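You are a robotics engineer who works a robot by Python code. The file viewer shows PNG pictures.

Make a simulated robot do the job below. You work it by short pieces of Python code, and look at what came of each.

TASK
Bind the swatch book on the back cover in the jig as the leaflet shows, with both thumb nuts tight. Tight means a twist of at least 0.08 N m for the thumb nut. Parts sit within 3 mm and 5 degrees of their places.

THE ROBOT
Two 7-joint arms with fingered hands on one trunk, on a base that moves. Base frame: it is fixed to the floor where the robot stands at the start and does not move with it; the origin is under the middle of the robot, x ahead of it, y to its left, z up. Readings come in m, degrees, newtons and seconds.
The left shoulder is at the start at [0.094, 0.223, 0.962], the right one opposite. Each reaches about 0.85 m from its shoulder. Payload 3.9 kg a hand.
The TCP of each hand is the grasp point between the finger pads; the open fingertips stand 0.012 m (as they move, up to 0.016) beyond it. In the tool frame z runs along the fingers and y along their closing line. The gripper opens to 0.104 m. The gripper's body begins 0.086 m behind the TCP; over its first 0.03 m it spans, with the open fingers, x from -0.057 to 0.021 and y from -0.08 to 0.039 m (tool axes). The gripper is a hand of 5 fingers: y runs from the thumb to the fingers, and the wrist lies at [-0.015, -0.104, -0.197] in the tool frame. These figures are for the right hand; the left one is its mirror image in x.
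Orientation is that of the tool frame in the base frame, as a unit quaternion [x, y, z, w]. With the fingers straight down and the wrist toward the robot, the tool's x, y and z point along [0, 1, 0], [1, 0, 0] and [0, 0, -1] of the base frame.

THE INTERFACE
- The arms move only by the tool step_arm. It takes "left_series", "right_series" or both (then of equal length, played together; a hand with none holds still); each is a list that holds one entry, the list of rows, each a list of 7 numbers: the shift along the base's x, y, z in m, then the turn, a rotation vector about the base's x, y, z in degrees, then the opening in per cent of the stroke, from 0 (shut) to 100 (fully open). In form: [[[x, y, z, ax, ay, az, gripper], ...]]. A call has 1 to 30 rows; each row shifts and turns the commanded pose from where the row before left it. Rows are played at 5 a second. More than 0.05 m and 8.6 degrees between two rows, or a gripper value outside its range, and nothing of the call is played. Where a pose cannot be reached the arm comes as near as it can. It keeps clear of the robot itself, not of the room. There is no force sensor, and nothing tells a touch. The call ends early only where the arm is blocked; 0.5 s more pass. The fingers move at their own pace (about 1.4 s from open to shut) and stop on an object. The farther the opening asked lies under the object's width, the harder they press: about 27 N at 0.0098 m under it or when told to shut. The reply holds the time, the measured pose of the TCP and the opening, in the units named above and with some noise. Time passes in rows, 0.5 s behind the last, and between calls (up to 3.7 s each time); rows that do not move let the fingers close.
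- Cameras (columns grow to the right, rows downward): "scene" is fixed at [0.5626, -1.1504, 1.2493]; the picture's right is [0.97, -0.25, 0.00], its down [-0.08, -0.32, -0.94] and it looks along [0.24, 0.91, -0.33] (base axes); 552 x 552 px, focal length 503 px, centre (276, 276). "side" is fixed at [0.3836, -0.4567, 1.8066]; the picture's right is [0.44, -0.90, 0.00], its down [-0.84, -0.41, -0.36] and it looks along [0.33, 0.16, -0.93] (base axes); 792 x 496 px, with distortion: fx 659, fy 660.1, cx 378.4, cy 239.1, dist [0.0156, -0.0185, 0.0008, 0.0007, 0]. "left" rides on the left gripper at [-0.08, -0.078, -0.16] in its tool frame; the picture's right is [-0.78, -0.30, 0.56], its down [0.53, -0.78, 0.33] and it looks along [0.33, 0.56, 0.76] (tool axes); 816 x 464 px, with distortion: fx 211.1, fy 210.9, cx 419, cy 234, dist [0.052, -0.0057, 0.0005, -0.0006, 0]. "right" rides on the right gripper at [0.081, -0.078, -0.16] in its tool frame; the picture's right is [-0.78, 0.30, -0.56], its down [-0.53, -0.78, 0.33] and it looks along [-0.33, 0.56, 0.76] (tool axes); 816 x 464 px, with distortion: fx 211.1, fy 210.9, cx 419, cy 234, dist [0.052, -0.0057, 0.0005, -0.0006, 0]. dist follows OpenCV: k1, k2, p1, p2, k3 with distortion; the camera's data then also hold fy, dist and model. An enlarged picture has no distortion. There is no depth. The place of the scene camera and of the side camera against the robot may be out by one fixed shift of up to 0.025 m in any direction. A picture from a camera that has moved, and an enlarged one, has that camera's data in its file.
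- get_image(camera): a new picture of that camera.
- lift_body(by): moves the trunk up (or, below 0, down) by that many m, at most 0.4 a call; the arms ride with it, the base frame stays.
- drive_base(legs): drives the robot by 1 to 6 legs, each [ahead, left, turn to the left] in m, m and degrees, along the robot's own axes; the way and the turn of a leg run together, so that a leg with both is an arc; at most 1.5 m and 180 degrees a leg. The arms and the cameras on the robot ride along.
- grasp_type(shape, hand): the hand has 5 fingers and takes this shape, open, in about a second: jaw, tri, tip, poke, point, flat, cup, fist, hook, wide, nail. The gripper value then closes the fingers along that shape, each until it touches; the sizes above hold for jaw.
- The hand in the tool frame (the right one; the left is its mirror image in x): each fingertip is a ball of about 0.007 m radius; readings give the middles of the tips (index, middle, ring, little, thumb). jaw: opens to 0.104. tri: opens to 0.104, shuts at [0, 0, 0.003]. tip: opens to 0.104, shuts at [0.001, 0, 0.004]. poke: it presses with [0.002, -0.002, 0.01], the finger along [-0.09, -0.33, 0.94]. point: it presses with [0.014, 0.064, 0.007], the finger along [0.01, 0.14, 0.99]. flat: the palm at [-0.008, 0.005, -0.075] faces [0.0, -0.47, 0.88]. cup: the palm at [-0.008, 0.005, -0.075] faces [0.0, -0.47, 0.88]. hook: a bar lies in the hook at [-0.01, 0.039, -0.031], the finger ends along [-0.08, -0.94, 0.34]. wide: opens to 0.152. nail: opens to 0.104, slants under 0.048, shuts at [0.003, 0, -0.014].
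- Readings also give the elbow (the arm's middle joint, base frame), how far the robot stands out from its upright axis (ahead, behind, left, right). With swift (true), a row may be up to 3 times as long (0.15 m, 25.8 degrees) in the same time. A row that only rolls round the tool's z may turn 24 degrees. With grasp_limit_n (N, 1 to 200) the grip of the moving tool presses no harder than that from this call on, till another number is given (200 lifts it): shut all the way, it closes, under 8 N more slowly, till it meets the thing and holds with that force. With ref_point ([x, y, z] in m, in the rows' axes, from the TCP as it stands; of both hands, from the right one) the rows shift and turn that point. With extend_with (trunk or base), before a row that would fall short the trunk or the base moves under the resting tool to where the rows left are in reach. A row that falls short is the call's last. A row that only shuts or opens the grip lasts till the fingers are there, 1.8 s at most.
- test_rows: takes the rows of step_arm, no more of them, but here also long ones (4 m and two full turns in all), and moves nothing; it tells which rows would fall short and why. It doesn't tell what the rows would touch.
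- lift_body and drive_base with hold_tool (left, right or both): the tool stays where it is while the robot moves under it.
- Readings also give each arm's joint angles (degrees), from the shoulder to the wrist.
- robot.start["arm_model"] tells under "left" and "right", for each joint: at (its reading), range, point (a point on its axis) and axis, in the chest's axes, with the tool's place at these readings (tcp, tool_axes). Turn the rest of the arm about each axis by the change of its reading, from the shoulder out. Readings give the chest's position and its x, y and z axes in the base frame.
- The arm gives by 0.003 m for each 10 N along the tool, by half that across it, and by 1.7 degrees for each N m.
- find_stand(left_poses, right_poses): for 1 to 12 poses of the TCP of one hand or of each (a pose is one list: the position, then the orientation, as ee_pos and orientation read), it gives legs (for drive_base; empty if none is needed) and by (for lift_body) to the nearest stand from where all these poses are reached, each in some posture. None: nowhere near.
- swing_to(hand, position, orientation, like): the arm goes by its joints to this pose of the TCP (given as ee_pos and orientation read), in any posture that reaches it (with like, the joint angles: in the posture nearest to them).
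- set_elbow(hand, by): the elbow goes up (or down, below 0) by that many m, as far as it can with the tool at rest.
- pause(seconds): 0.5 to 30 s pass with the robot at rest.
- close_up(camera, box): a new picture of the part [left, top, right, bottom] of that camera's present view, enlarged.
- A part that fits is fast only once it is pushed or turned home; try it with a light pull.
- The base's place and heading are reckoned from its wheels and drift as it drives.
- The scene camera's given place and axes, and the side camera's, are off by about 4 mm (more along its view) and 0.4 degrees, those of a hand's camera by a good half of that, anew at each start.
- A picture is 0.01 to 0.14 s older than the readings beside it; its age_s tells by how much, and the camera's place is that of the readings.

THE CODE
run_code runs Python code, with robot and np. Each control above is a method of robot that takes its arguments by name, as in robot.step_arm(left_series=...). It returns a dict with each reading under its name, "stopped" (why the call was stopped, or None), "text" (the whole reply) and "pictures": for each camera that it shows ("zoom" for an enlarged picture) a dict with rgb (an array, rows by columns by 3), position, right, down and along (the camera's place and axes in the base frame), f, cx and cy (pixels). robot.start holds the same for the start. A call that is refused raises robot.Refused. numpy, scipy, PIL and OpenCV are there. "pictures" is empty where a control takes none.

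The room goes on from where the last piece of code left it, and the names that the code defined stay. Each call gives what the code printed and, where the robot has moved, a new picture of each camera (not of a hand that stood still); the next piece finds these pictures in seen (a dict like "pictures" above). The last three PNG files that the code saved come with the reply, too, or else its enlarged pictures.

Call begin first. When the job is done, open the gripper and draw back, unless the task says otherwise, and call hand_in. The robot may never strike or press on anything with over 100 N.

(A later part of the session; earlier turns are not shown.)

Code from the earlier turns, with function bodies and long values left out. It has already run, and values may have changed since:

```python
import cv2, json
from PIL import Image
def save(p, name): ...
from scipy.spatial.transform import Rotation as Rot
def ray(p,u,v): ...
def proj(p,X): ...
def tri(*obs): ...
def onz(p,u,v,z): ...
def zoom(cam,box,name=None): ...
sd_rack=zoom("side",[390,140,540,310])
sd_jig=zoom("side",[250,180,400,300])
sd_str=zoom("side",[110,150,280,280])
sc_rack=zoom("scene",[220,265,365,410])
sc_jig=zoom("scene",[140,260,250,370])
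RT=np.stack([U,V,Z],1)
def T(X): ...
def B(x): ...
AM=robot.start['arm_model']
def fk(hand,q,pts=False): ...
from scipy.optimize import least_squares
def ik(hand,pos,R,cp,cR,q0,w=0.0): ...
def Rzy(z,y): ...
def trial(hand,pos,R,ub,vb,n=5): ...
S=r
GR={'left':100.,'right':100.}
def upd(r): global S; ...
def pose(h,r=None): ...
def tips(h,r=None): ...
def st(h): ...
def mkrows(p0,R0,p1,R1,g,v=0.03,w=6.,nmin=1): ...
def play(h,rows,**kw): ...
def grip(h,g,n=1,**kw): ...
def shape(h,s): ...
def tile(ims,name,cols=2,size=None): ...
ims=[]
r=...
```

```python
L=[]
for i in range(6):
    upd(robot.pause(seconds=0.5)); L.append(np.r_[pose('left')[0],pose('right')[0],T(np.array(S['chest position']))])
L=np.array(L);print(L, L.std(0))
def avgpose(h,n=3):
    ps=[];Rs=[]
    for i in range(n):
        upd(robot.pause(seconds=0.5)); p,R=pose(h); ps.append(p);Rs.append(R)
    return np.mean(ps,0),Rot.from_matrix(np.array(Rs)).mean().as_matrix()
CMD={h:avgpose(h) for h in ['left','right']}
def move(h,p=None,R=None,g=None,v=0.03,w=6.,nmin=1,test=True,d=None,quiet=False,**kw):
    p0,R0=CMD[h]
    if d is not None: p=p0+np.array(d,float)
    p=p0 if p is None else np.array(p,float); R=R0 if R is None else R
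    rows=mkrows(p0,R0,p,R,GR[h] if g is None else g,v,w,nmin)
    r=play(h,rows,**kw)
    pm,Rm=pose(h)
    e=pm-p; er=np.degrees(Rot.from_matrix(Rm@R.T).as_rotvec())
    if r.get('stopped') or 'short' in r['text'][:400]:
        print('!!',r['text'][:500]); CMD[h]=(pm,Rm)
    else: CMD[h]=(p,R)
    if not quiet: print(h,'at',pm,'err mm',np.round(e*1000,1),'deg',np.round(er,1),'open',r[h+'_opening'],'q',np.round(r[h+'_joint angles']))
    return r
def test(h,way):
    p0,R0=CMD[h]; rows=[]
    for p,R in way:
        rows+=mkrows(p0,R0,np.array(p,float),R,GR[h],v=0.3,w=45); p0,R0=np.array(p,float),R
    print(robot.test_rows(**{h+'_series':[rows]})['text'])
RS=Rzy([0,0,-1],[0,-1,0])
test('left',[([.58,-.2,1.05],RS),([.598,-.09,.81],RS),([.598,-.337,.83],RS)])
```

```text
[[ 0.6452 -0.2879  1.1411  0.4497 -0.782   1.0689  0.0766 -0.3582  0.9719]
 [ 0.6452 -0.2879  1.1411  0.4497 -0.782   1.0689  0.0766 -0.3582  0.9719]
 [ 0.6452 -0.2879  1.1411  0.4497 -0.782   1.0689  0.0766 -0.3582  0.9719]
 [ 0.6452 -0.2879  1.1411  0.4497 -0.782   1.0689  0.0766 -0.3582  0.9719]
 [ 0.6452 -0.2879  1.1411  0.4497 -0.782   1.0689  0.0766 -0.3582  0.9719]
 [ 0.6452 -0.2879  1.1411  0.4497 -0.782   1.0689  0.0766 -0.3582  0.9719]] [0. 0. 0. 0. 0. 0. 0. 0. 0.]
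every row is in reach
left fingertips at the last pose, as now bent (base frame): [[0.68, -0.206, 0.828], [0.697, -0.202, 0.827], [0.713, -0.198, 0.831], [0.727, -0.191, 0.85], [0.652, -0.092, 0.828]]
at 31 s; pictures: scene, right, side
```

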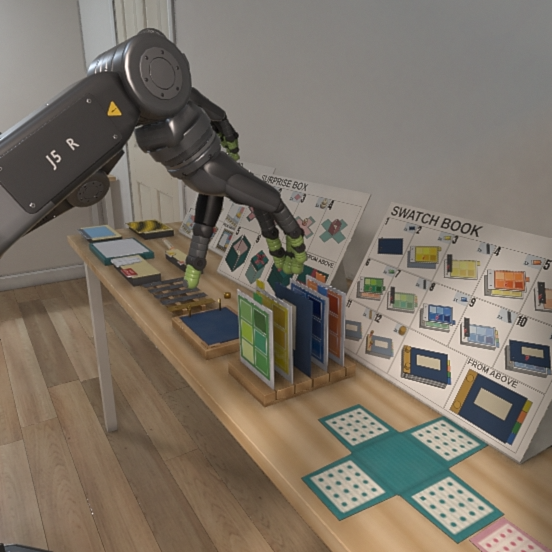

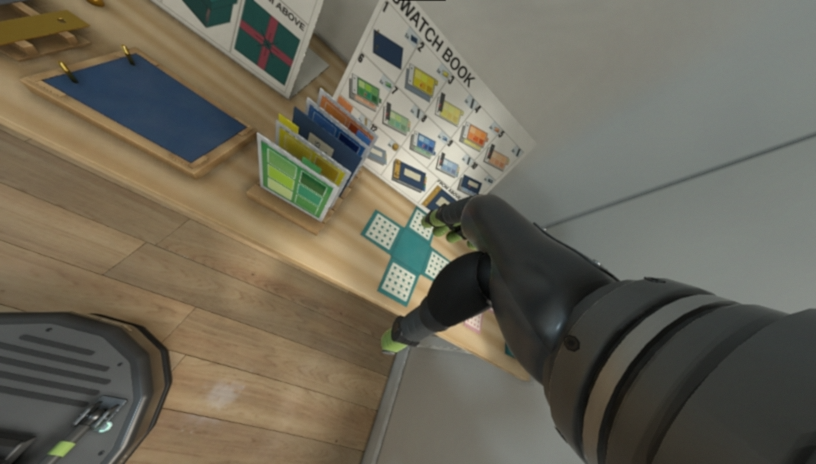

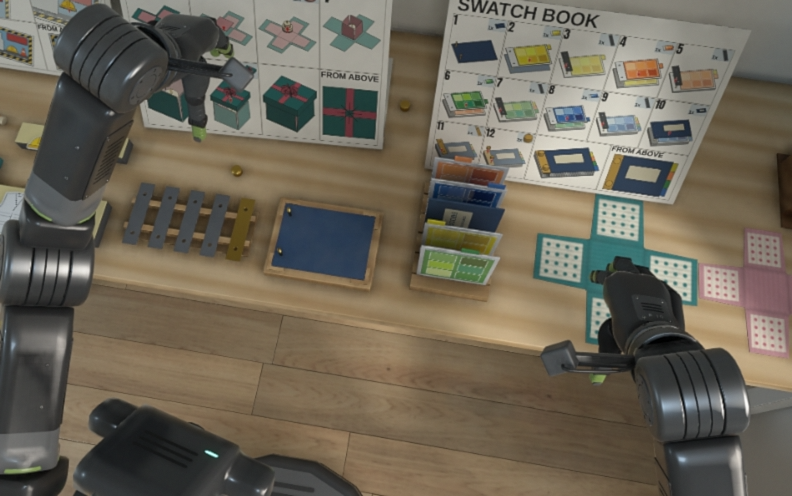

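```python
shape('left','tri')
move('left',[.58,-.2,1.05],RS,g=40)
move('left',[.598,-.26,.90],RS)
upd(robot.pause(seconds=1))
st('left')
def box_around(p,X,half,asp=None):
    c=proj(p,B(X)); lo=c.min(0)-half; hi=c.max(0)+half
    H,W=p['rgb'].shape[:2]
    return [max(0,lo[0]),max(0,lo[1]),min(W,hi[0]),min(H,hi[1])]
def img(cam): return robot.get_image(camera=cam)['pictures'][cam]
def zoomat(cam,X,half=20,name=None):
    p=img(cam); return zoom(cam,box_around(p,np.atleast_2d(X),half),name)
l1=zoomat('left',[[.5425,-.325,.81],[.654,-.325,.81],[.543,-.4755,.81],[.654,-.4755,.81],[.633,-.337,.84]],20,'a.png')
l1b=zoomat('left',[[.562,-.26,.805],[.633,-.26,.805],[.562,-.17,.805],[.633,-.17,.805]],30,'b.png')
print({a:b for a,b in l1.items() if a!='rgb'})
```

```text
left at [ 0.5778 -0.2022  1.0495] err mm [-2.2 -2.2 -0.5] deg [-0.3  0.2 -0.1] open 0.0423 q [ 120.   29.  -54.   63.  112. -107.  -40.]
left at [ 0.596  -0.2607  0.9008] err mm [-2.  -0.7  0.8] deg [-0.2  0.1 -0.1] open 0.0423 q [104.  30. -58.  78. 106. -91. -39.]
left p [ 0.5949 -0.2601  0.9012] z [-0.0029 -0.0056 -1.    ] y [-0.0016 -1.      0.0056] open 0.0423 q [104.3, 30.5, -58.4, 78.0, 106.0, -90.6, -38.9] elb [0.4024 0.0166 0.9555]
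{'position': array([ 0.5456, -0.023 ,  1.0615]), 'right': array([-0.8289,  0.0544, -0.5567]), 'down': array([ 0.2852,  0.8972, -0.3371]), 'along': array([ 0.4812, -0.4382, -0.7592]), 'f': 667.9, 'cx': 364.1, 'cy': 297.9, 'age_s': 0.024}
at 39 s; pictures: scene, left, side, a.png, b.png
```

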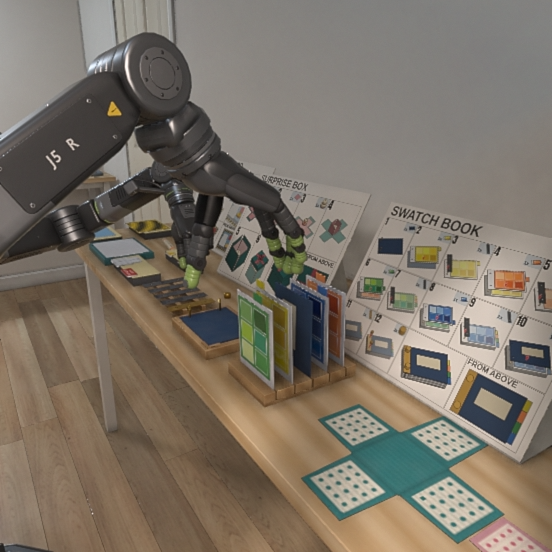

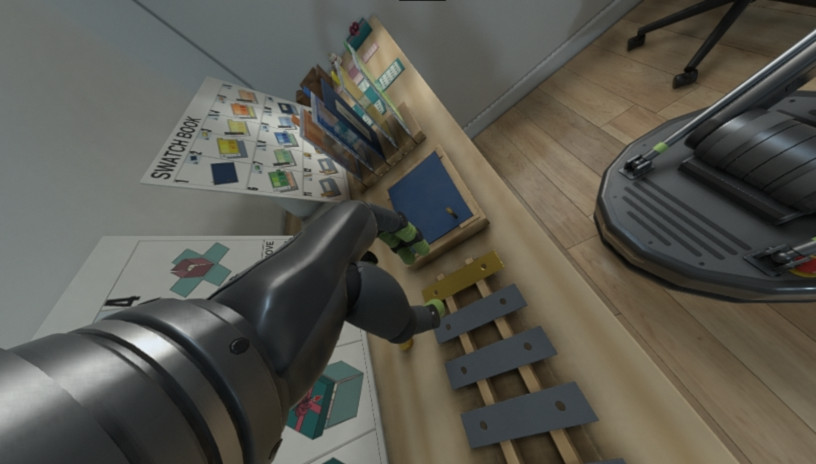

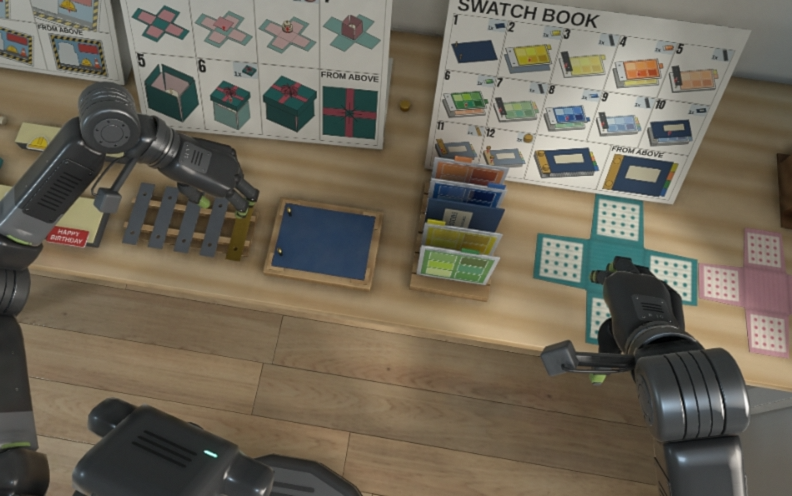

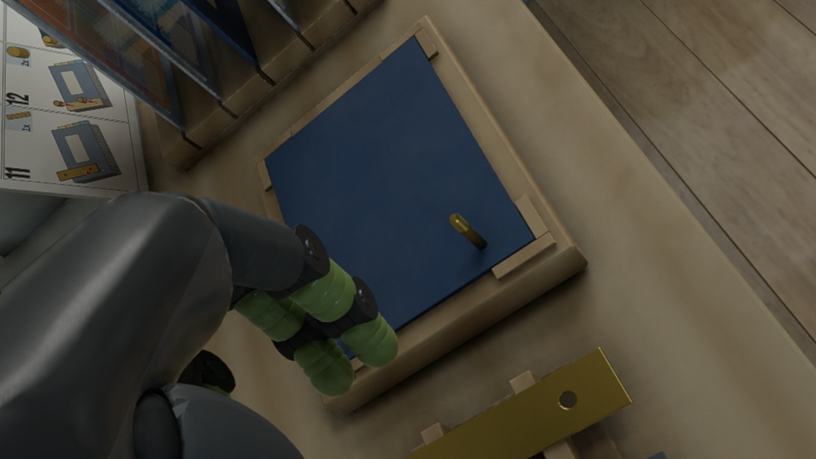

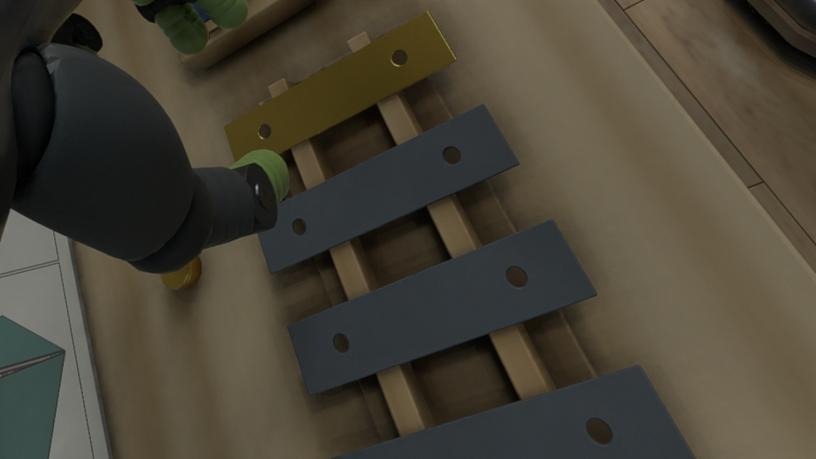

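```python
JIG=[[.5425,-.325,.81],[.654,-.325,.81],[.543,-.4755,.81],[.654,-.4755,.81],[.633,-.337,.84]]
STR=[[.562,-.26,.805],[.633,-.26,.805],[.562,-.17,.805],[.633,-.17,.805]]
PL={'l1':pose('left')}
move('left',[.68,-.37,.93],RS); upd(robot.pause(seconds=1)); PL['l2']=pose('left'); st('left')
l2=zoomat('left',JIG+STR[:2],25,'a.png')
RD=Rzy([0,0,-1],[1,0,0])
move('left',[.62,-.22,.93],Rzy([0,0,-1],[1,-.2,0])); upd(robot.pause(seconds=1)); PL['l3']=pose('left'); st('left')
l3=zoomat('left',JIG+STR[:2],25,'b.png')
RACK=[[.564,-.557,.945],[.565,-.666,.945],[.705,-.557,.945],[.705,-.666,.945],[.55,-.67,.79]]
PL['r1']=pose('right')
r1=zoomat('right',RACK+JIG,15,'c.png')
```

```text
left at [ 0.6784 -0.3709  0.9319] err mm [-1.6 -0.9  1.9] deg [-0.3  0.2 -0.2] open 0.0423 q [116.   1. -60.  32. 101. -92. -54.]
left p [ 0.6799 -0.3715  0.9316] z [-0.0029 -0.0056 -1.    ] y [-0.0036 -1.      0.0056] open 0.0423 q [115.7, 1.1, -60.2, 32.0, 100.5, -92.1, -54.1] elb [ 0.4355 -0.1439  1.0203]
left at [ 0.6179 -0.2212  0.9319] err mm [-2.1 -1.2  1.9] deg [-0.1 -0.3 -0.1] open 0.0423 q [117.  39. -72.  99.  73. -87.  48.]
left p [ 0.6179 -0.2211  0.9317] z [ 0.0055 -0.0014 -1.    ] y [ 0.98   -0.1991  0.0057] open 0.0423 q [117.2, 39.0, -72.5, 99.3, 73.5, -87.3, 47.3] elb [0.3725 0.0589 1.0112]
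at 46 s; pictures: scene, left, side, a.png, b.png, c.png
```

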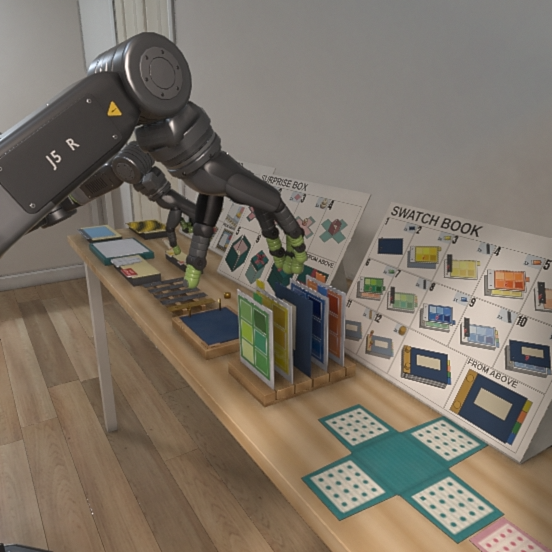

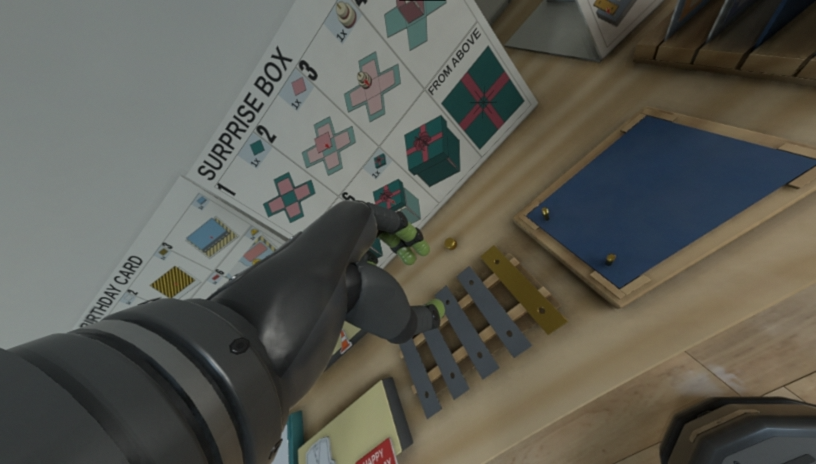

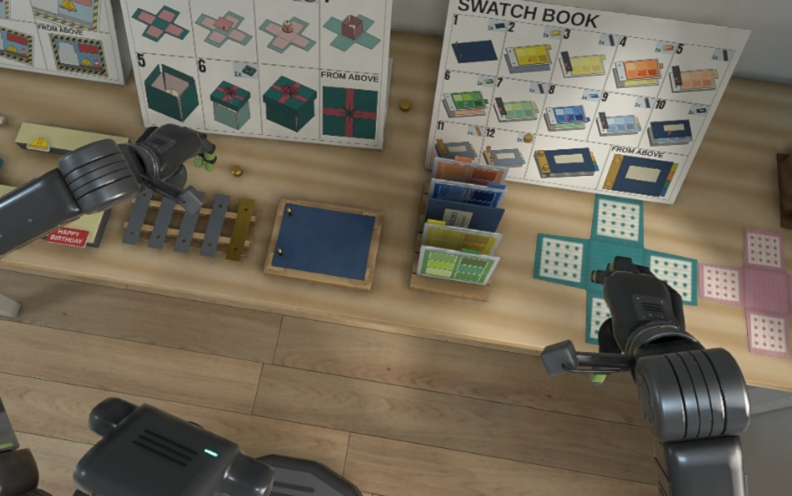

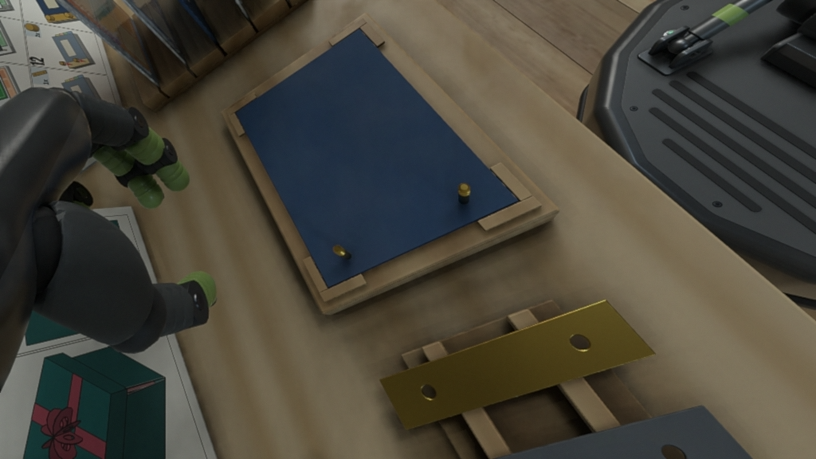

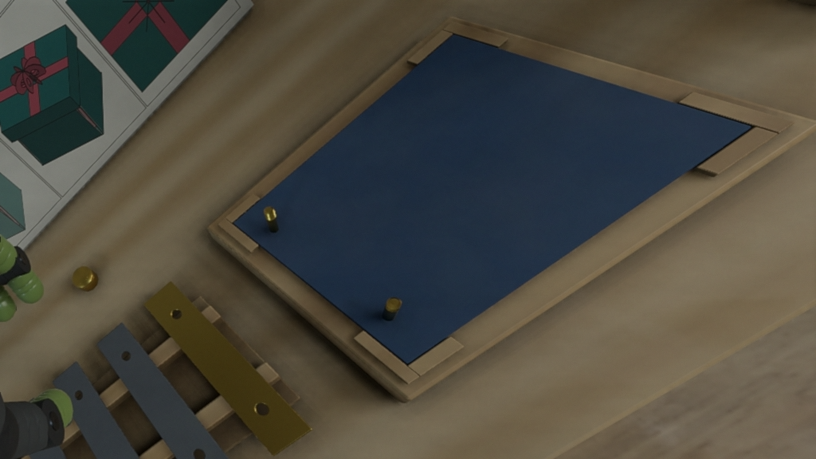

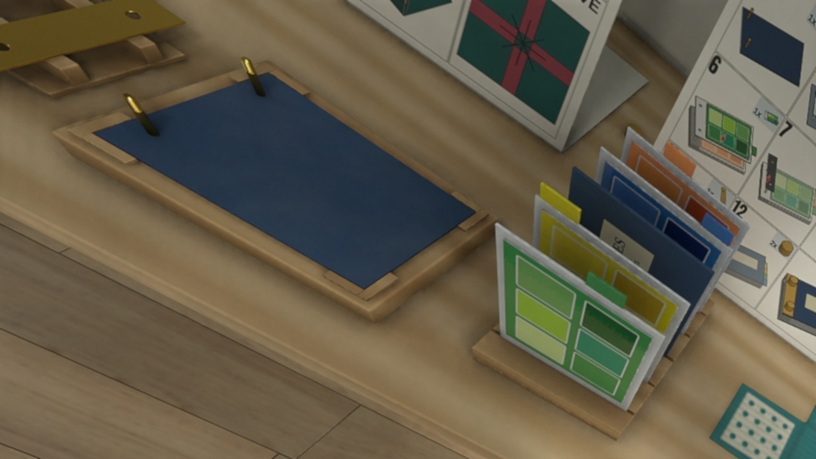

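```python
OBS=[]
def add(p,cam,**pts):
    for k,uv in pts.items(): OBS.append((p,cam,k,np.array(uv,float)))
add(l1,'left',cNL=(536,239),cNR=(414,36),cFR=(266,160),pN=(454,218),bN=(567,399))
add(l1b,'left',bN=(399,57),bF=(264,131),s4N=(452,154),s4F=(299,227),s3N=(516,275),s3F=(341,342),s2N=(599,430))
add(l2,'left',cNL=(519,202),cFL=(328,287),cNR=(360,28),cFR=(236,113),bN=(580,342),bF=(428,392),pN=(464,188),pF=(338,250))
add(l3,'left',cNL=(408,364),cFL=(233,223),cNR=(752,126),cFR=(453,34),bN=(262,409),bF=(176,314),s4F=(126,356),pN=(394,304),pF=(269,212))
add(r1,'right',cNL=(94,133),cFL=(269,73),cNR=(362,289),cFR=(476,211),pN=(128,97),pF=(246,61),bF=(133,14),gTL=(497,224),gTR=(664,337),oTL=(627,127),oTR=(748,225),yTR=(689,305))
add(sd_jig,'side',cNL=(172,355),cFL=(233,96),cNR=(559,414),cFR=(606,152),pN=(204,286),pF=(243,118),bF=(66,121),bN=(23,285))
add(sd_str,'side',bF=(590,227),bN=(551,378),s4F=(493,212),s4N=(452,362),s3F=(396,198),s3N=(352,347),s2F=(300,183),s2N=(254,331),s1F=(204,168),s1N=(156,317),nut1=(554,74))
add(sc_jig,'scene',cNL=(195,287),cFL=(432,236),cNR=(345,428),pN=(247,228),pF=(400,194),bF=(330,207),bN=(184,238),s4F=(291,177),s4N=(149,207),s3F=(255,149),s3N=(116,177),s2F=(221,124),s2N=(85,150),s1F=(190,99),s1N=(56,124),nut1=(438,166))
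add(sd_rack,'side',gTL=(270,310),gTR=(498,344),yTR=(505,276),cTR=(513,202),blTR=(519,146),oTR=(524,82),oTL=(307,51))
add(sc_rack,'scene',gTL=(67,93),gTR=(199,178),yTR=(273,158),cTR=(351,138),blTR=(412,123),oTR=(477,107),oTL=(330,38))
CAMS=['left','right','side','scene']
CAL={c:np.zeros(6) for c in CAMS}
def corr(p,cam,c=None):
    c=CAL[cam] if c is None else c
    A=np.stack([p['right'],p['down'],p['along']],1).astype(float)
    u_,s_,vt=np.linalg.svd(A);A=u_@vt
    A2=A@Rot.from_rotvec(c[3:]).as_matrix()
    q=dict(p);q['position']=np.array(p['position'])+A@c[:3];q['right'],q['down'],q['along']=A2.T
    return q
def bundle():
    global PT
    names=sorted({o[2] for o in OBS}); X0=[]
    for n in names: X0.append(tri(*[(o[0],*o[3]) for o in OBS if o[2]==n])[0])
    x0=np.r_[np.zeros(24),np.ravel(X0)]
    def f(x):
        cs={c:x[6*i:6*i+6] for i,c in enumerate(CAMS)};X=x[24:].reshape(-1,3);res=[];cache={}
        for p,cam,n,uv in OBS:
            if id(p) not in cache: cache[id(p)]=corr(p,cam,cs[cam])
            q=cache[id(p)];Xn=X[names.index(n)]
            dist=(Xn-q['position'])@q['along']
            res+=list((proj(q,Xn)[0]-uv)*dist/q['f']/0.0005)
        for c in CAMS:
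            s=(0.0025,np.radians(.25)) if c in('left','right') else (0.02,np.radians(.7))
            res+=list(cs[c][:3]/s[0])+list(cs[c][3:]/s[1])
        return np.array(res)
    s=least_squares(f,x0,x_scale=0.001,loss='soft_l1')
    for i,c in enumerate(CAMS): CAL[c]=s.x[6*i:6*i+6]; print(c,CAL[c][:3]*1000,np.degrees(CAL[c][3:]))
    PT={n:T(s.x[24:].reshape(-1,3)[i]) for i,n in enumerate(names)}
    e=np.linalg.norm(f(s.x)[:2*len(OBS)].reshape(-1,2),axis=1)*.5
    print('rms mm',np.sqrt((e**2).mean()),[(OBS[i][1],OBS[i][2],round(e[i],2)) for i in np.argsort(-e)[:6]])
    for n in names: print(n,PT[n])
bundle()
```

```text
left [ 0.9637 -3.4193  0.5934] [ 0.0735 -0.1218  0.0937]
right [-2.6657  0.2583 -2.5158] [-0.0906 -0.2174  0.1392]
side [ 8.0978  3.8894 -4.8618] [-0.1477 -0.0601 -0.0484]
scene [-7.2844 -0.0545  4.9956] [0.3972 0.4264 0.1265]
rms mm 0.3226616275052936 [('right', 'cNR', np.float64(1.2)), ('scene', 'pF', np.float64(1.18)), ('left', 'pN', np.float64(0.79)), ('left', 'cNR', np.float64(0.75)), ('scene', 'cNL', np.float64(0.65)), ('side', 'cNR', np.float64(0.63))]
bF [ 0.6267 -0.2726  0.8185]
bN [ 0.5568 -0.2724  0.8185]
blTR [ 0.6604 -0.6744  0.9554]
cFL [ 0.646  -0.3367  0.8228]
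cFR [ 0.6453 -0.4856  0.8232]
cNL [ 0.5365 -0.3361  0.823 ]
cNR [ 0.5357 -0.4851  0.8234]
cTR [ 0.6299 -0.674   0.9553]
gTL [ 0.5567 -0.566   0.955 ]
gTR [ 0.557  -0.674   0.9541]
nut1 [ 0.6985 -0.2382  0.8122]
oTL [ 0.6963 -0.5655  0.9544]
oTR [ 0.6959 -0.6734  0.955 ]
pF [ 0.6261 -0.3482  0.8489]
pN [ 0.5564 -0.348   0.8499]
s1F [ 0.6274 -0.1017  0.8185]
s1N [ 0.5573 -0.1014  0.8185]
s2F [ 0.6268 -0.1445  0.8185]
s2N [ 0.5574 -0.144   0.8185]
s3F [ 0.6265 -0.1873  0.819 ]
s3N [ 0.5571 -0.1869  0.8189]
s4F [ 0.6266 -0.2299  0.8186]
s4N [ 0.5569 -0.2297  0.8185]
yTR [ 0.5913 -0.6742  0.9548]
at 46 s; pictures: none, as the robot has not moved
```

```python
def cz(cam,box,name=None):
    return corr(zoom(cam,box,name),cam)
def czat(cam,X,half=20,name=None):
    p=corr(img(cam),cam); return cz(cam,box_around(p,np.atleast_2d(X),half),name)
def Rrack(al): a=np.radians(al); return Rzy([0,np.cos(a),-np.sin(a)],[1,0,0])
def Rplace(al,tilt=0):
    a=np.radians(al); return Rot.from_rotvec([-np.radians(tilt),0,0]).as_matrix()@Rzy([np.cos(a),np.sin(a),0],[0,0,-1])
AL=25
print(Rplace(AL,14))
test('right',[([.50,-.78,1.0],Rrack(60)),([.5915,-.73,.95],Rrack(AL)),([.5915,-.66,.925],Rrack(AL)),([.5915,-.66,1.12],Rrack(AL)),([.55,-.46,1.0],Rplace(AL,14)),([.55,-.46,.865],Rplace(AL,14))])
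shape('right','tri')
move('right',[.50,-.78,1.0],Rrack(60),g=12)
move('right',[.5915,-.74,.96],Rrack(AL))
upd(robot.pause(seconds=1)); st('right'); print(S['right_fingertips'])
def draw(p,segs,col=(255,0,0),th=1):
    im=p['rgb'].copy() if isinstance(p,dict) else p
    for s in segs:
        c=proj(p,B(np.array(s)))
        cv2.polylines(im,[np.round(c*16).astype(np.int32)],False,col,th,cv2.LINE_AA,4)
    q=dict(p);q['rgb']=im;return q
def dots(p,X,col=(255,0,0),rad=2):
    im=p['rgb'].copy()
    for c in proj(p,B(np.atleast_2d(X))): cv2.circle(im,tuple(np.round(c*16).astype(int).tolist()),int(rad*16),col,1,cv2.LINE_AA,4)
    q=dict(p);q['rgb']=im;return q
p,R=pose('right')
z1=czat('side',[p,p+R@[0,.05,-.09],p+R@[0,-.05,-.09],p+R@[0,0,.02]],10)
segs=[[p+R@[0.007,y,.01],p+R@[0.007,y,-.06]] for y in np.arange(-.04,.041,.01)]+[[p+R@[0.007,-.04,z],p+R@[0.007,.04,z]] for z in np.arange(-.06,.011,.01)]
save(dots(draw(z1,segs),tips('right'),(0,0,255),4),'a.png')
```

```text
[[ 0.4226  0.      0.9063]
 [-0.8794 -0.2419  0.4101]
 [ 0.2193 -0.9703 -0.1022]]
right hand would fall short: row 6, 7, 8 (row 6: joint 2, 7 at its end (1 is at the shoulder); short by 0.016 m and 7.0 degrees; another posture of the arm reaches the last pose; with extend_with the robot looks for a place from which the rows are in reach)
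right fingertips at the last pose, as now bent (base frame): [[0.671, -0.295, 0.809], [0.66, -0.282, 0.805], [0.647, -0.273, 0.802], [0.622, -0.272, 0.805], [0.658, -0.264, 0.922]]
right at [ 0.4996 -0.7803  1.0003] err mm [-0.4 -0.3  0.3] deg [ 0.3  0.1 -0.1] open 0.0149 q [ 23.  99.  22.  92. 122. -75.  19.]
right at [ 0.5907 -0.7399  0.9597] err mm [-0.8  0.1 -0.3] deg [-0.3  0.2  0.1] open 0.0115 q [-24. 104.  41.  79. 165. -56.   1.]
right p [ 0.5927 -0.7404  0.9598] z [-0.0021  0.9039 -0.4277] y [ 1.      0.0009 -0.0031] open 0.0115 q [-23.6, 103.9, 41.2, 78.9, 164.6, -55.5, 0.8] elb [ 0.1801 -0.8962  1.0199]
[[0.0081, 0.0126, 0.004], [-0.0084, 0.0132, 0.0037], [-0.0252, -0.0068, -0.0549], [-0.0359, -0.0084, -0.0603], [-0.0002, -0.0145, 0.0025]]
at 51 s; pictures: scene, right, side, a.png
```

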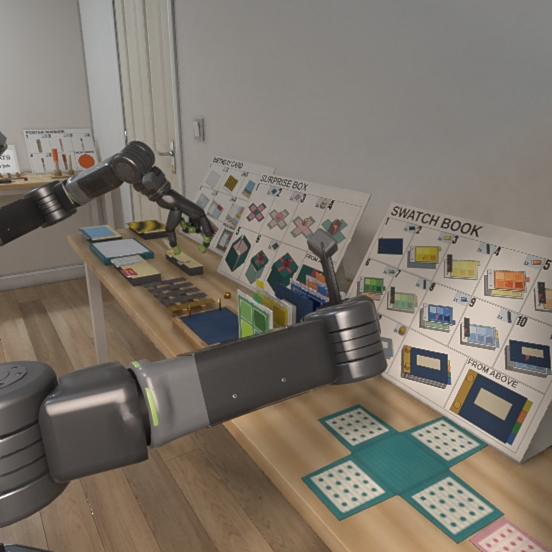

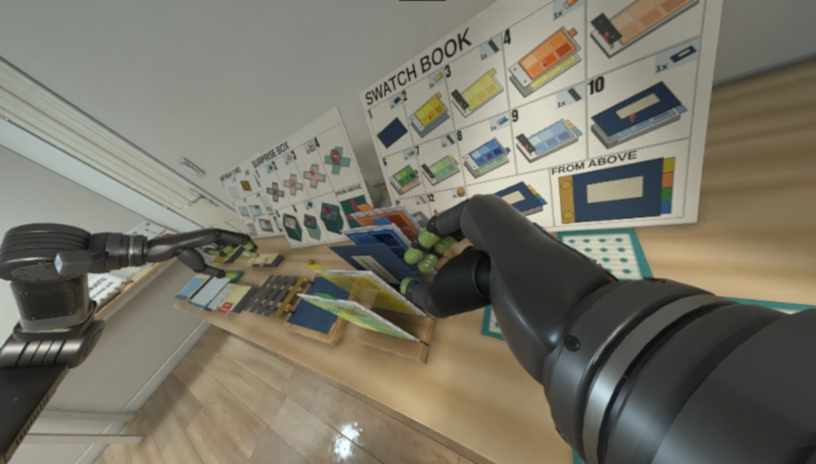

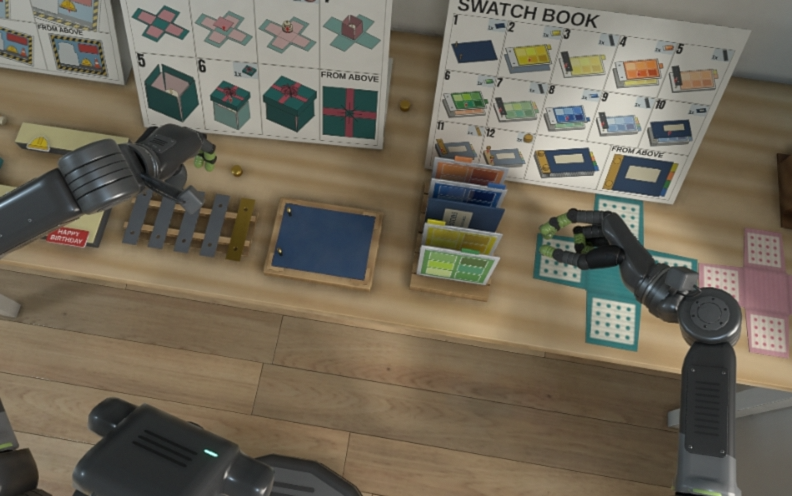

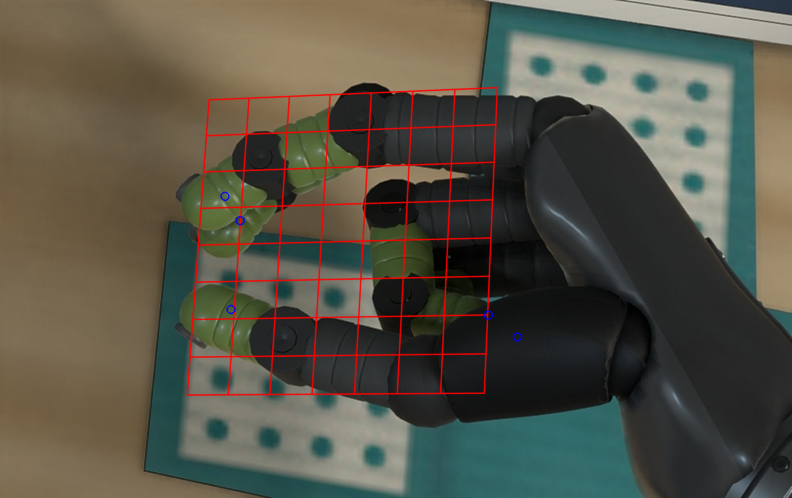

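```python
def chest(): return T(np.array(S['chest position'])), RT.T@np.array(S['chest axes']).T
def family(h,p,R,n=14,cp=None,cR=None):
    c0,R0=chest(); cp=c0 if cp is None else cp; cR=R0 if cR is None else cR
    rg=np.array(AM[h]['range']); out=[]; rs=np.random.RandomState(1)
    for k in range(n):
        q0=rg.mean(1)+(rs.rand(7)-.5)*(rg[:,1]-rg[:,0])*.9
        q,e=ik(h,np.array(p),R,cp,cR,q0,w=0.02)
        if e<1:
            P=fk(h,q,True)[2]@cR.T+cp; out.append((q,P[3]))
    out.sort(key=lambda o:(o[0][5]>0,o[1][2]))
    for q,e in out: print('   ',np.round(q),'elb',np.round(e,2))
print(chest())
print('rack');family('right',[.5915,-.66,.93],Rrack(25),20)
print('place');family('right',[.55,-.46,.865],Rplace(25,14),20)
```

```text
(array([ 0.0775, -0.3582,  0.9728]), array([[ 0.9546,  0.0002,  0.2979],
       [ 0.0002,  1.    , -0.0014],
       [-0.2979,  0.0013,  0.9546]]))
rack
    [  66.   18.   32.   94.   65. -113.   33.] elb [ 0.36 -0.69  0.77]
    [ 55.  44.   9.  94.  92. -83.  39.] elb [ 0.27 -0.81  0.79]
    [ 55.  45.   9.  94.  93. -83.  39.] elb [ 0.27 -0.81  0.79]
    [ 56.  64. -12.  94. 113. -62.  34.] elb [ 0.22 -0.87  0.86]
    [ 65.  73. -30.  94. 125. -53.  29.] elb [ 0.2  -0.89  0.9 ]
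    [  -9.  119.    8.   94. -161.  -40.  -24.] elb [ 0.2  -0.87  1.1 ]
    [  55.   63.  -10.   94.  -69.   64. -145.] elb [ 0.22 -0.87  0.85]
    [  59.   69.  -20.   94.  -61.   57. -148.] elb [ 0.21 -0.88  0.88]
    [  60.   70.  -22.   94.  -60.   56. -149.] elb [ 0.21 -0.88  0.89]
    [ 112.   80.  -89.   94.  -35.   44. -164.] elb [ 0.19 -0.9   0.97]
    [ 125.   80. -104.   94.  -31.   43. -167.] elb [ 0.19 -0.9   0.98]
    [ -47.  101.   67.   94.  -28.   42. -169.] elb [ 0.19 -0.9   0.99]
    [-11. 113.  16.  94.   7.  39. 165.] elb [ 0.19 -0.88  1.07]
    [ -8. 123.   3.  94.  29.  42. 149.] elb [ 0.21 -0.85  1.12]
    [ -8. 126.  -1.  94.  35.  44. 145.] elb [ 0.21 -0.84  1.13]
    [ -8. 131.  -5.  94.  43.  47. 139.] elb [ 0.22 -0.83  1.15]
    [-11. 144. -16.  94.  62.  58. 128.] elb [ 0.25 -0.78  1.18]
place
    [  59.   20.  -32.  138.   25. -114. -159.] elb [ 0.33 -0.68  0.74]
    [  87.   43.  -63.  138.   42.  -94. -130.] elb [ 0.35 -0.79  0.88]
    [-35. 141.  55. 138.  48. -60. -97.] elb [ 0.33 -0.77  1.12]
    [  63.   26.  -37.  138. -151.  111.   27.] elb [ 0.34 -0.71  0.76]
    [  78.   38.  -53.  138. -141.  100.   44.] elb [ 0.35 -0.77  0.84]
    [  85.   42.  -61.  138. -138.   95.   49.] elb [ 0.35 -0.79  0.88]
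    [  86.   42.  -62.  138. -138.   95.   50.] elb [ 0.35 -0.79  0.88]
    [  93.   45.  -70.  138. -136.   90.   54.] elb [ 0.35 -0.8   0.91]
    [  98.   46.  -75.  138. -135.   88.   57.] elb [ 0.35 -0.8   0.93]
    [ -30.  144.   50.  138. -132.   56.   87.] elb [ 0.32 -0.76  1.14]
    [ -29.  145.   48.  138. -132.   55.   89.] elb [ 0.32 -0.76  1.14]
at 51 s; pictures: none, as the robot has not moved
```

```python
def quat(R): return Rot.from_matrix(RT@R).as_quat().tolist()
def swing(h,p,R,like=None):
    kw={} if like is None else {'like':[float(a) for a in like]}
    r=upd(robot.swing_to(hand=h,position=B(np.array(p,float)).tolist(),orientation=quat(R),**kw))
    CMD[h]=(np.array(p,float),R); st(h); return r
move('right',[.52,-.78,1.04],Rrack(AL))
r=upd(robot.set_elbow(hand='right',by=-0.2)); print(r['text'][:200]); st('right')
```

```text
right at [ 0.5205 -0.7797  1.0393] err mm [ 0.5  0.3 -0.7] deg [ 0.1  0.1 -0.1] open 0.0115 q [ -8.  94.  49.  79. 147. -72.  19.]
clock: 54.7
left_ee_pos: [0.6564, -0.0314, 0.9361]
left_orientation: [0.672, 0.74, 0.006, 0.006]
left_opening: 0.0423
left_shape: tri
left_fingertips: [[-0.0092, 0.0282, 0.0041], [0.0099, 0.0269, 0.00
right p [ 0.5192 -0.7789  1.0447] z [-0.0002  0.9086 -0.4176] y [1.     0.0023 0.0045] open 0.0115 q [-23.4, 93.8, 68.1, 79.3, 144.9, -73.0, 21.5] elb [ 0.1491 -0.9073  0.978 ]
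at 55 s; pictures: scene, right, left, side
```

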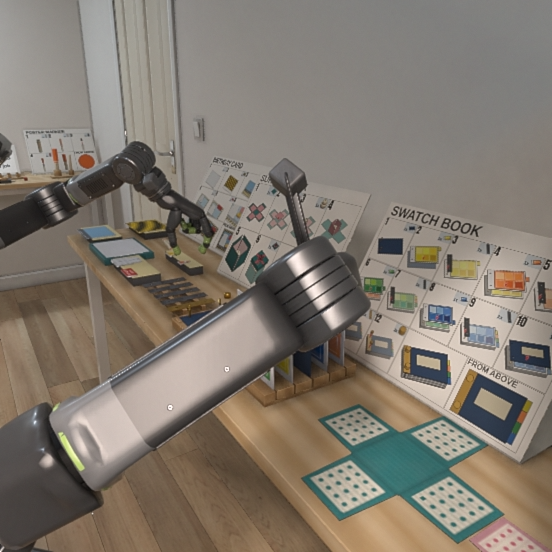

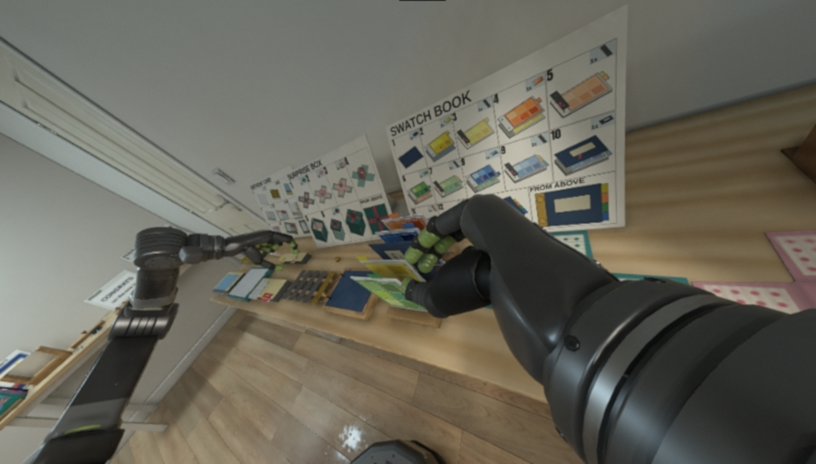

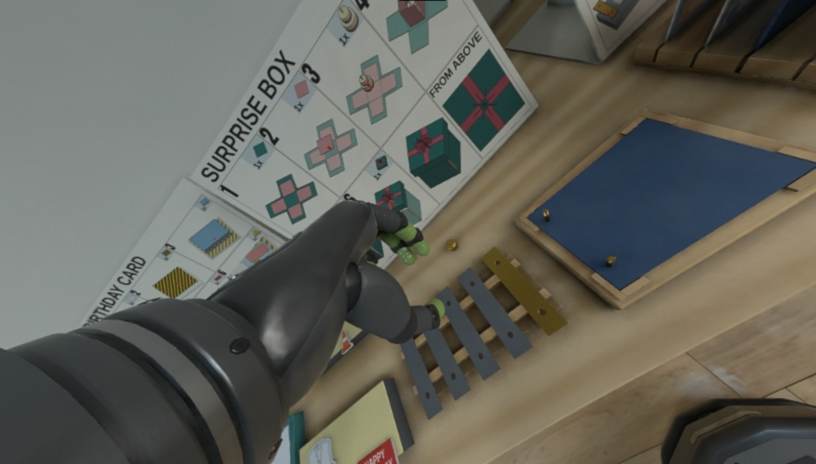

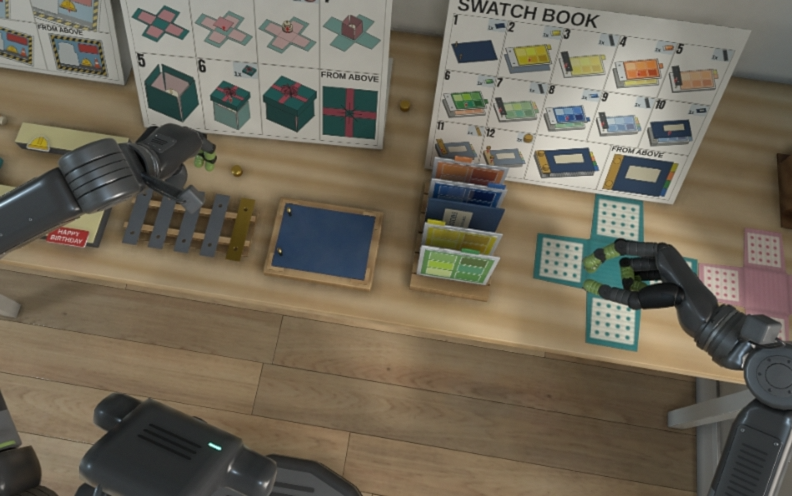

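```python
r=swing('right',[.50,-.78,1.05],Rrack(AL),like=[80,62,-30,85,120,-85,32])
print(r['text'][:100])
WAY=[([.5915,-.73,.95],Rrack(AL)),([.5915,-.66,.93],Rrack(AL)),([.5915,-.66,1.12],Rrack(AL)),([.55,-.46,1.0],Rplace(AL,14)),([.55,-.46,.865],Rplace(AL,14))]
test('right',WAY)
```

```text
right p [ 0.5008 -0.78    1.0507] z [ 0.0052  0.9086 -0.4175] y [ 1.     -0.0062 -0.0009] open 0.0115 q [-23.9, 91.3, 75.0, 81.7, 141.6, -76.2, 26.5] elb [ 0.1385 -0.9091  0.9632]
clock: 59.4
left_ee_pos: [0.6575, -0.0299, 0.9328]
left_orientation: [0.672, 0.74, 0.002, 0.001]
lef
right hand would fall short: row 5, 6, 7 (row 5: joint 7 at its end (1 is at the shoulder); short by 0.015 m and 7.0 degrees; another posture of the arm reaches the last pose; with extend_with the robot looks for a place from which the rows are in reach)
right fingertips at the last pose, as now bent (base frame): [[0.67, -0.285, 0.854], [0.658, -0.273, 0.85], [0.603, -0.296, 0.872], [0.591, -0.292, 0.871], [0.662, -0.274, 0.878]]
at 59 s; pictures: scene, right, left, side
```

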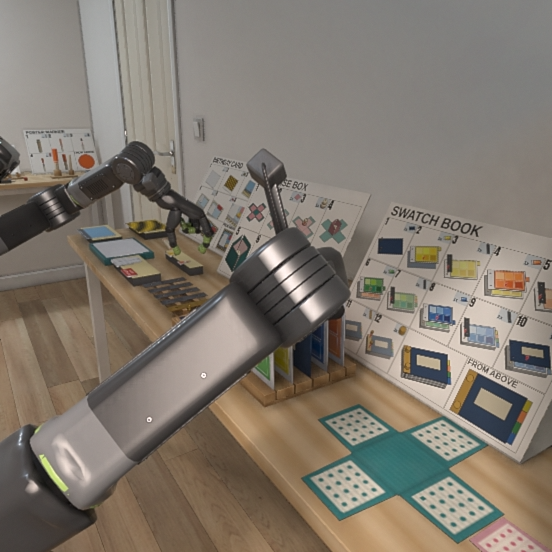

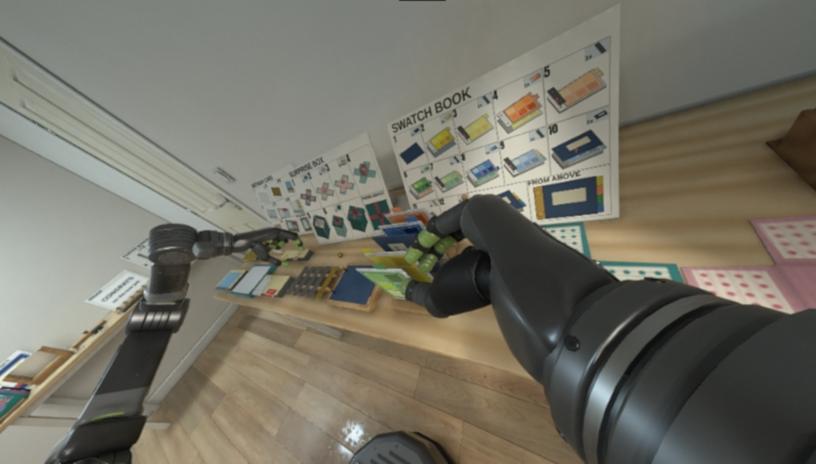

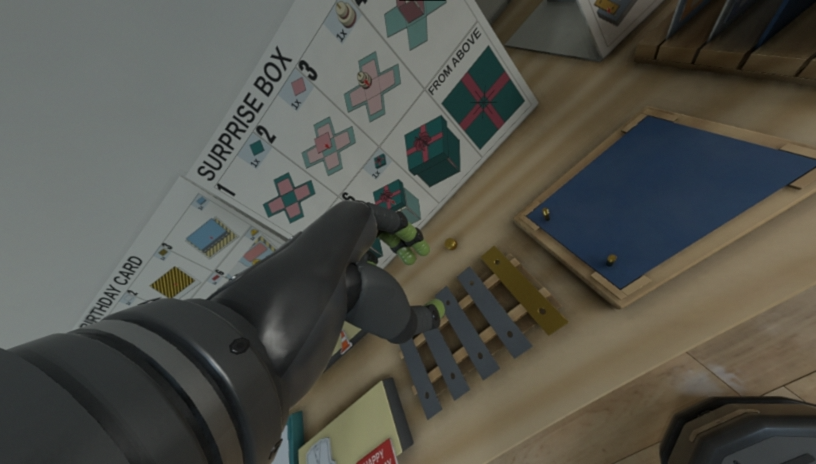

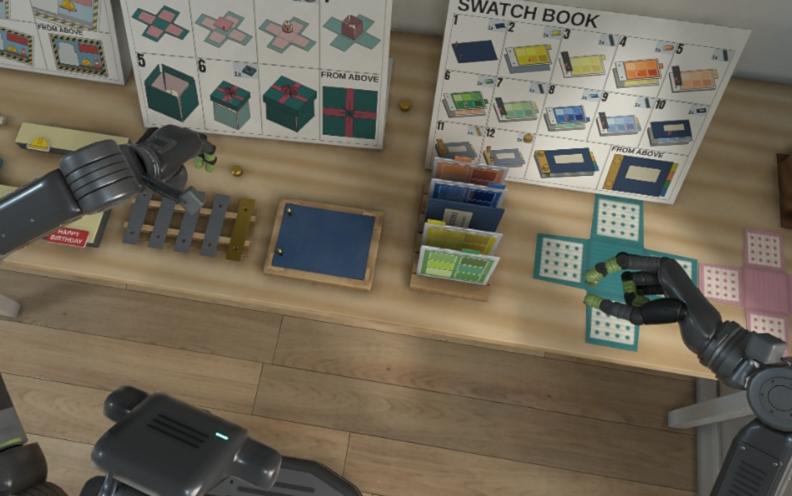

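```python
def slerp(R0,R1,t): return Rot.from_rotvec(Rot.from_matrix(R1@R0.T).as_rotvec()*t).as_matrix()@R0
Ra,Rb=Rrack(AL),Rplace(AL,14)
for p,R in [([.58,-.50,1.10],Ra),([.56,-.47,1.05],slerp(Ra,Rb,.5)),([.55,-.46,.95],Rb)]:
    print(p); family('right',p,R,12)
def tw(h,way,n=3):
    p0,R0=CMD[h]; rows=[]
    for p,R in way:
        rows+=mkrows(p0,R0,np.array(p,float),R,GR[h],v=0.3,w=45,nmin=n); p0,R0=np.array(p,float),R
    print(robot.test_rows(**{h+'_series':[rows]})['text'].split('\n')[0])
tw('right',[([.5915,-.73,.95],Ra),([.5915,-.66,.93],Ra),([.5915,-.66,1.10],Ra),([.58,-.50,1.10],Ra),([.56,-.47,1.05],slerp(Ra,Rb,.5)),([.55,-.46,.95],Rb),([.55,-.46,.865],Rb)])
```

```text
[0.58, -0.5, 1.1]
    [  92.   11.    9.  101.   60. -112.   66.] elb [ 0.43 -0.64  0.87]
    [ 95.  41. -20. 101.  86. -81.  75.] elb [ 0.37 -0.79  0.9 ]
    [ 97.  44. -25. 101.  89. -77.  75.] elb [ 0.36 -0.8   0.91]
    [118.  59. -60. 101. 107. -56.  72.] elb [ 0.3  -0.85  0.99]
    [ -3. 127.  39. 101. 162. -30.  36.] elb [ 0.21 -0.83  1.13]
    [   7.  140.   19.  101. -160.  -30.    5.] elb [ 0.19 -0.79  1.19]
    [ 106.   53.  -41.  101.  -81.   66. -105.] elb [ 0.33 -0.83  0.95]
    [ 163.   59. -119.  101.  -42.   36. -126.] elb [ 0.24 -0.85  1.09]
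    [ -10.  123.   51.  101.  -32.   33. -133.] elb [ 0.22 -0.84  1.11]
    [  -4.  127.   41.  101.  -20.   30. -142.] elb [ 0.21 -0.83  1.13]
    [ 10. 147.  11. 101.  38.  34. 172.] elb [ 0.18 -0.75  1.22]
    [ 10. 147.  11. 101.  38.  34. 172.] elb [ 0.18 -0.75  1.22]
[0.56, -0.47, 1.05]
    [  82.   17.   -8.  128.   47. -113.  139.] elb [ 0.41 -0.67  0.82]
    [  82.   20.   -9.  128.   49. -111.  141.] elb [ 0.41 -0.69  0.83]
    [ 89.  40. -25. 128.  60. -93. 154.] elb [ 0.37 -0.78  0.88]
    [ 91.  42. -27. 128.  62. -90. 155.] elb [ 0.36 -0.79  0.89]
    [  82.   17.   -7.  128. -133.  113.  -42.] elb [ 0.41 -0.67  0.82]
    [  -1.  126.   45.  128. -105.   32.   -0.] elb [ 0.2  -0.83  1.13]
    [   9.  135.   31.  128. -107.   21.    7.] elb [ 0.18 -0.8   1.18]
    [  14.  141.   24.  128. -112.   14.   15.] elb [ 0.16 -0.78  1.2 ]
    [  16.  145.   20.  128. -119.   10.   25.] elb [ 0.15 -0.76  1.22]
[0.55, -0.46, 0.95]
    [  93.   32.  -43.  134.   55. -113. -136.] elb [ 0.4  -0.74  0.88]
    [ 116.   44.  -69.  134.   65.  -92. -125.] elb [ 0.37 -0.79  0.99]
    [  94.   33.  -44.  134. -124.  112.   44.] elb [ 0.4  -0.74  0.89]
    [ -13.  141.   56.  134. -105.   54.   69.] elb [ 0.27 -0.77  1.16]
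    [  -8.  143.   50.  134. -104.   49.   71.] elb [ 0.26 -0.76  1.18]
    [  -8.  144.   49.  134. -104.   49.   71.] elb [ 0.25 -0.76  1.18]
    [  -6.  145.   48.  134. -104.   47.   72.] elb [ 0.25 -0.76  1.19]
right hand would fall short: row 16, 17, 18, 19, 20, 21 (row 16: joint 1, 7 at its end (1 is at the shoulder); short by 0.024 m and 13.0 degrees; another posture of the arm reaches the last pose; with extend_with the robot looks for a place from which the rows are in reach)
at 59 s; pictures: scene, side
```

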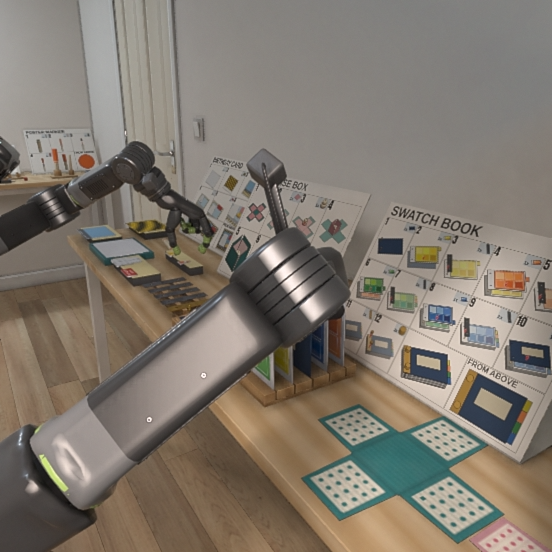

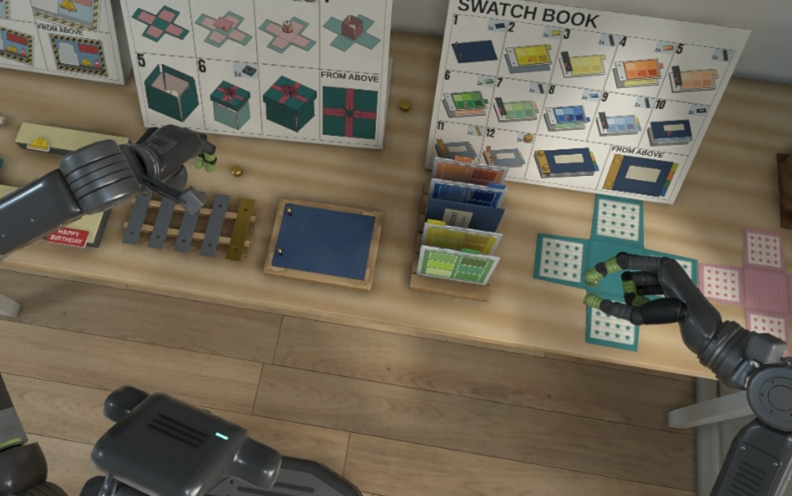

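```python
def fkT(h,q):
    cp,cR=chest(); p,R,P,A=fk(h,np.array(q,float),True); return cR@p+cp,cR@R,P@cR.T+cp
for q in [[70,55,-10,95,110,-15,35],[70,55,-10,95,-70,15,-145],[70,65,0,95,-70,15,-145],[75,60,-10,100,-70,25,-145],[55,70,0,100,-70,25,-145]]:
    p,R,P=fkT('right',q); print(q,p,'z',R[:,2],'y',R[:,1],'elb',P[3],'wr',P[5])
```

```text
[70, 55, -10, 95, 110, -15, 35] [ 0.6448 -0.6939  1.1751] z [0.4297 0.8561 0.2871] y [ 0.6647 -0.515   0.5412] elb [ 0.2824 -0.8451  0.8418] wr [ 0.4997 -0.8096  1.0501]
[70, 55, -10, 95, -70, 15, -145] [ 0.6449 -0.6938  1.175 ] z [0.4297 0.8561 0.2871] y [ 0.6648 -0.5151  0.5411] elb [ 0.2824 -0.8451  0.8418] wr [ 0.4998 -0.8095  1.0499]
[70, 65, 0, 95, -70, 15, -145] [ 0.5739 -0.7762  1.2557] z [0.5392 0.7759 0.3275] y [ 0.4675 -0.5991  0.65  ] elb [ 0.2418 -0.8756  0.8747] wr [ 0.4292 -0.8697  1.1128]
[75, 60, -10, 100, -70, 25, -145] [ 0.5936 -0.6572  1.2002] z [0.3714 0.9228 0.1021] y [ 0.6726 -0.3431  0.6557] elb [ 0.271  -0.8607  0.8695] wr [ 0.4597 -0.806   1.1002]
[55, 70, 0, 100, -70, 25, -145] [ 0.6138 -0.7288  1.1158] z [ 0.5343  0.8441 -0.0437] y [ 0.7189 -0.4265  0.5489] elb [ 0.2037 -0.8865  0.8672] wr [ 0.4399 -0.8557  1.0545]
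at 59 s; pictures: none, as the robot has not moved
```

```python
q=[65,55,-10,100,-70,20,-145]
p,R,P=fkT('right',q); print(p)
move('right',p,R)
r=swing('right',p,R,like=q)
print(r['text'][:80])
```

```text
[ 0.6369 -0.6465  1.1256]
right at [ 0.5915 -0.6902  1.1034] err mm [-45.4 -43.7 -22.2] deg [-9.2 13.4  5. ] open 0.0115 q [-56.  95.  96.  99. 165. -26.   6.]
right p [ 0.6365 -0.646   1.126 ] z [0.3561 0.9196 0.1662] y [ 0.7562 -0.388   0.5269] open 0.0115 q [104.3, 75.4, -68.5, 100.5, -126.6, -13.1, -69.2] elb [ 0.2229 -0.8922  0.9381]
clock: 68.8
left_ee_pos: [0.6553, -0.0306, 0.931]
left_orientation: [0.672, 0.74
at 69 s; pictures: scene, right, side
```

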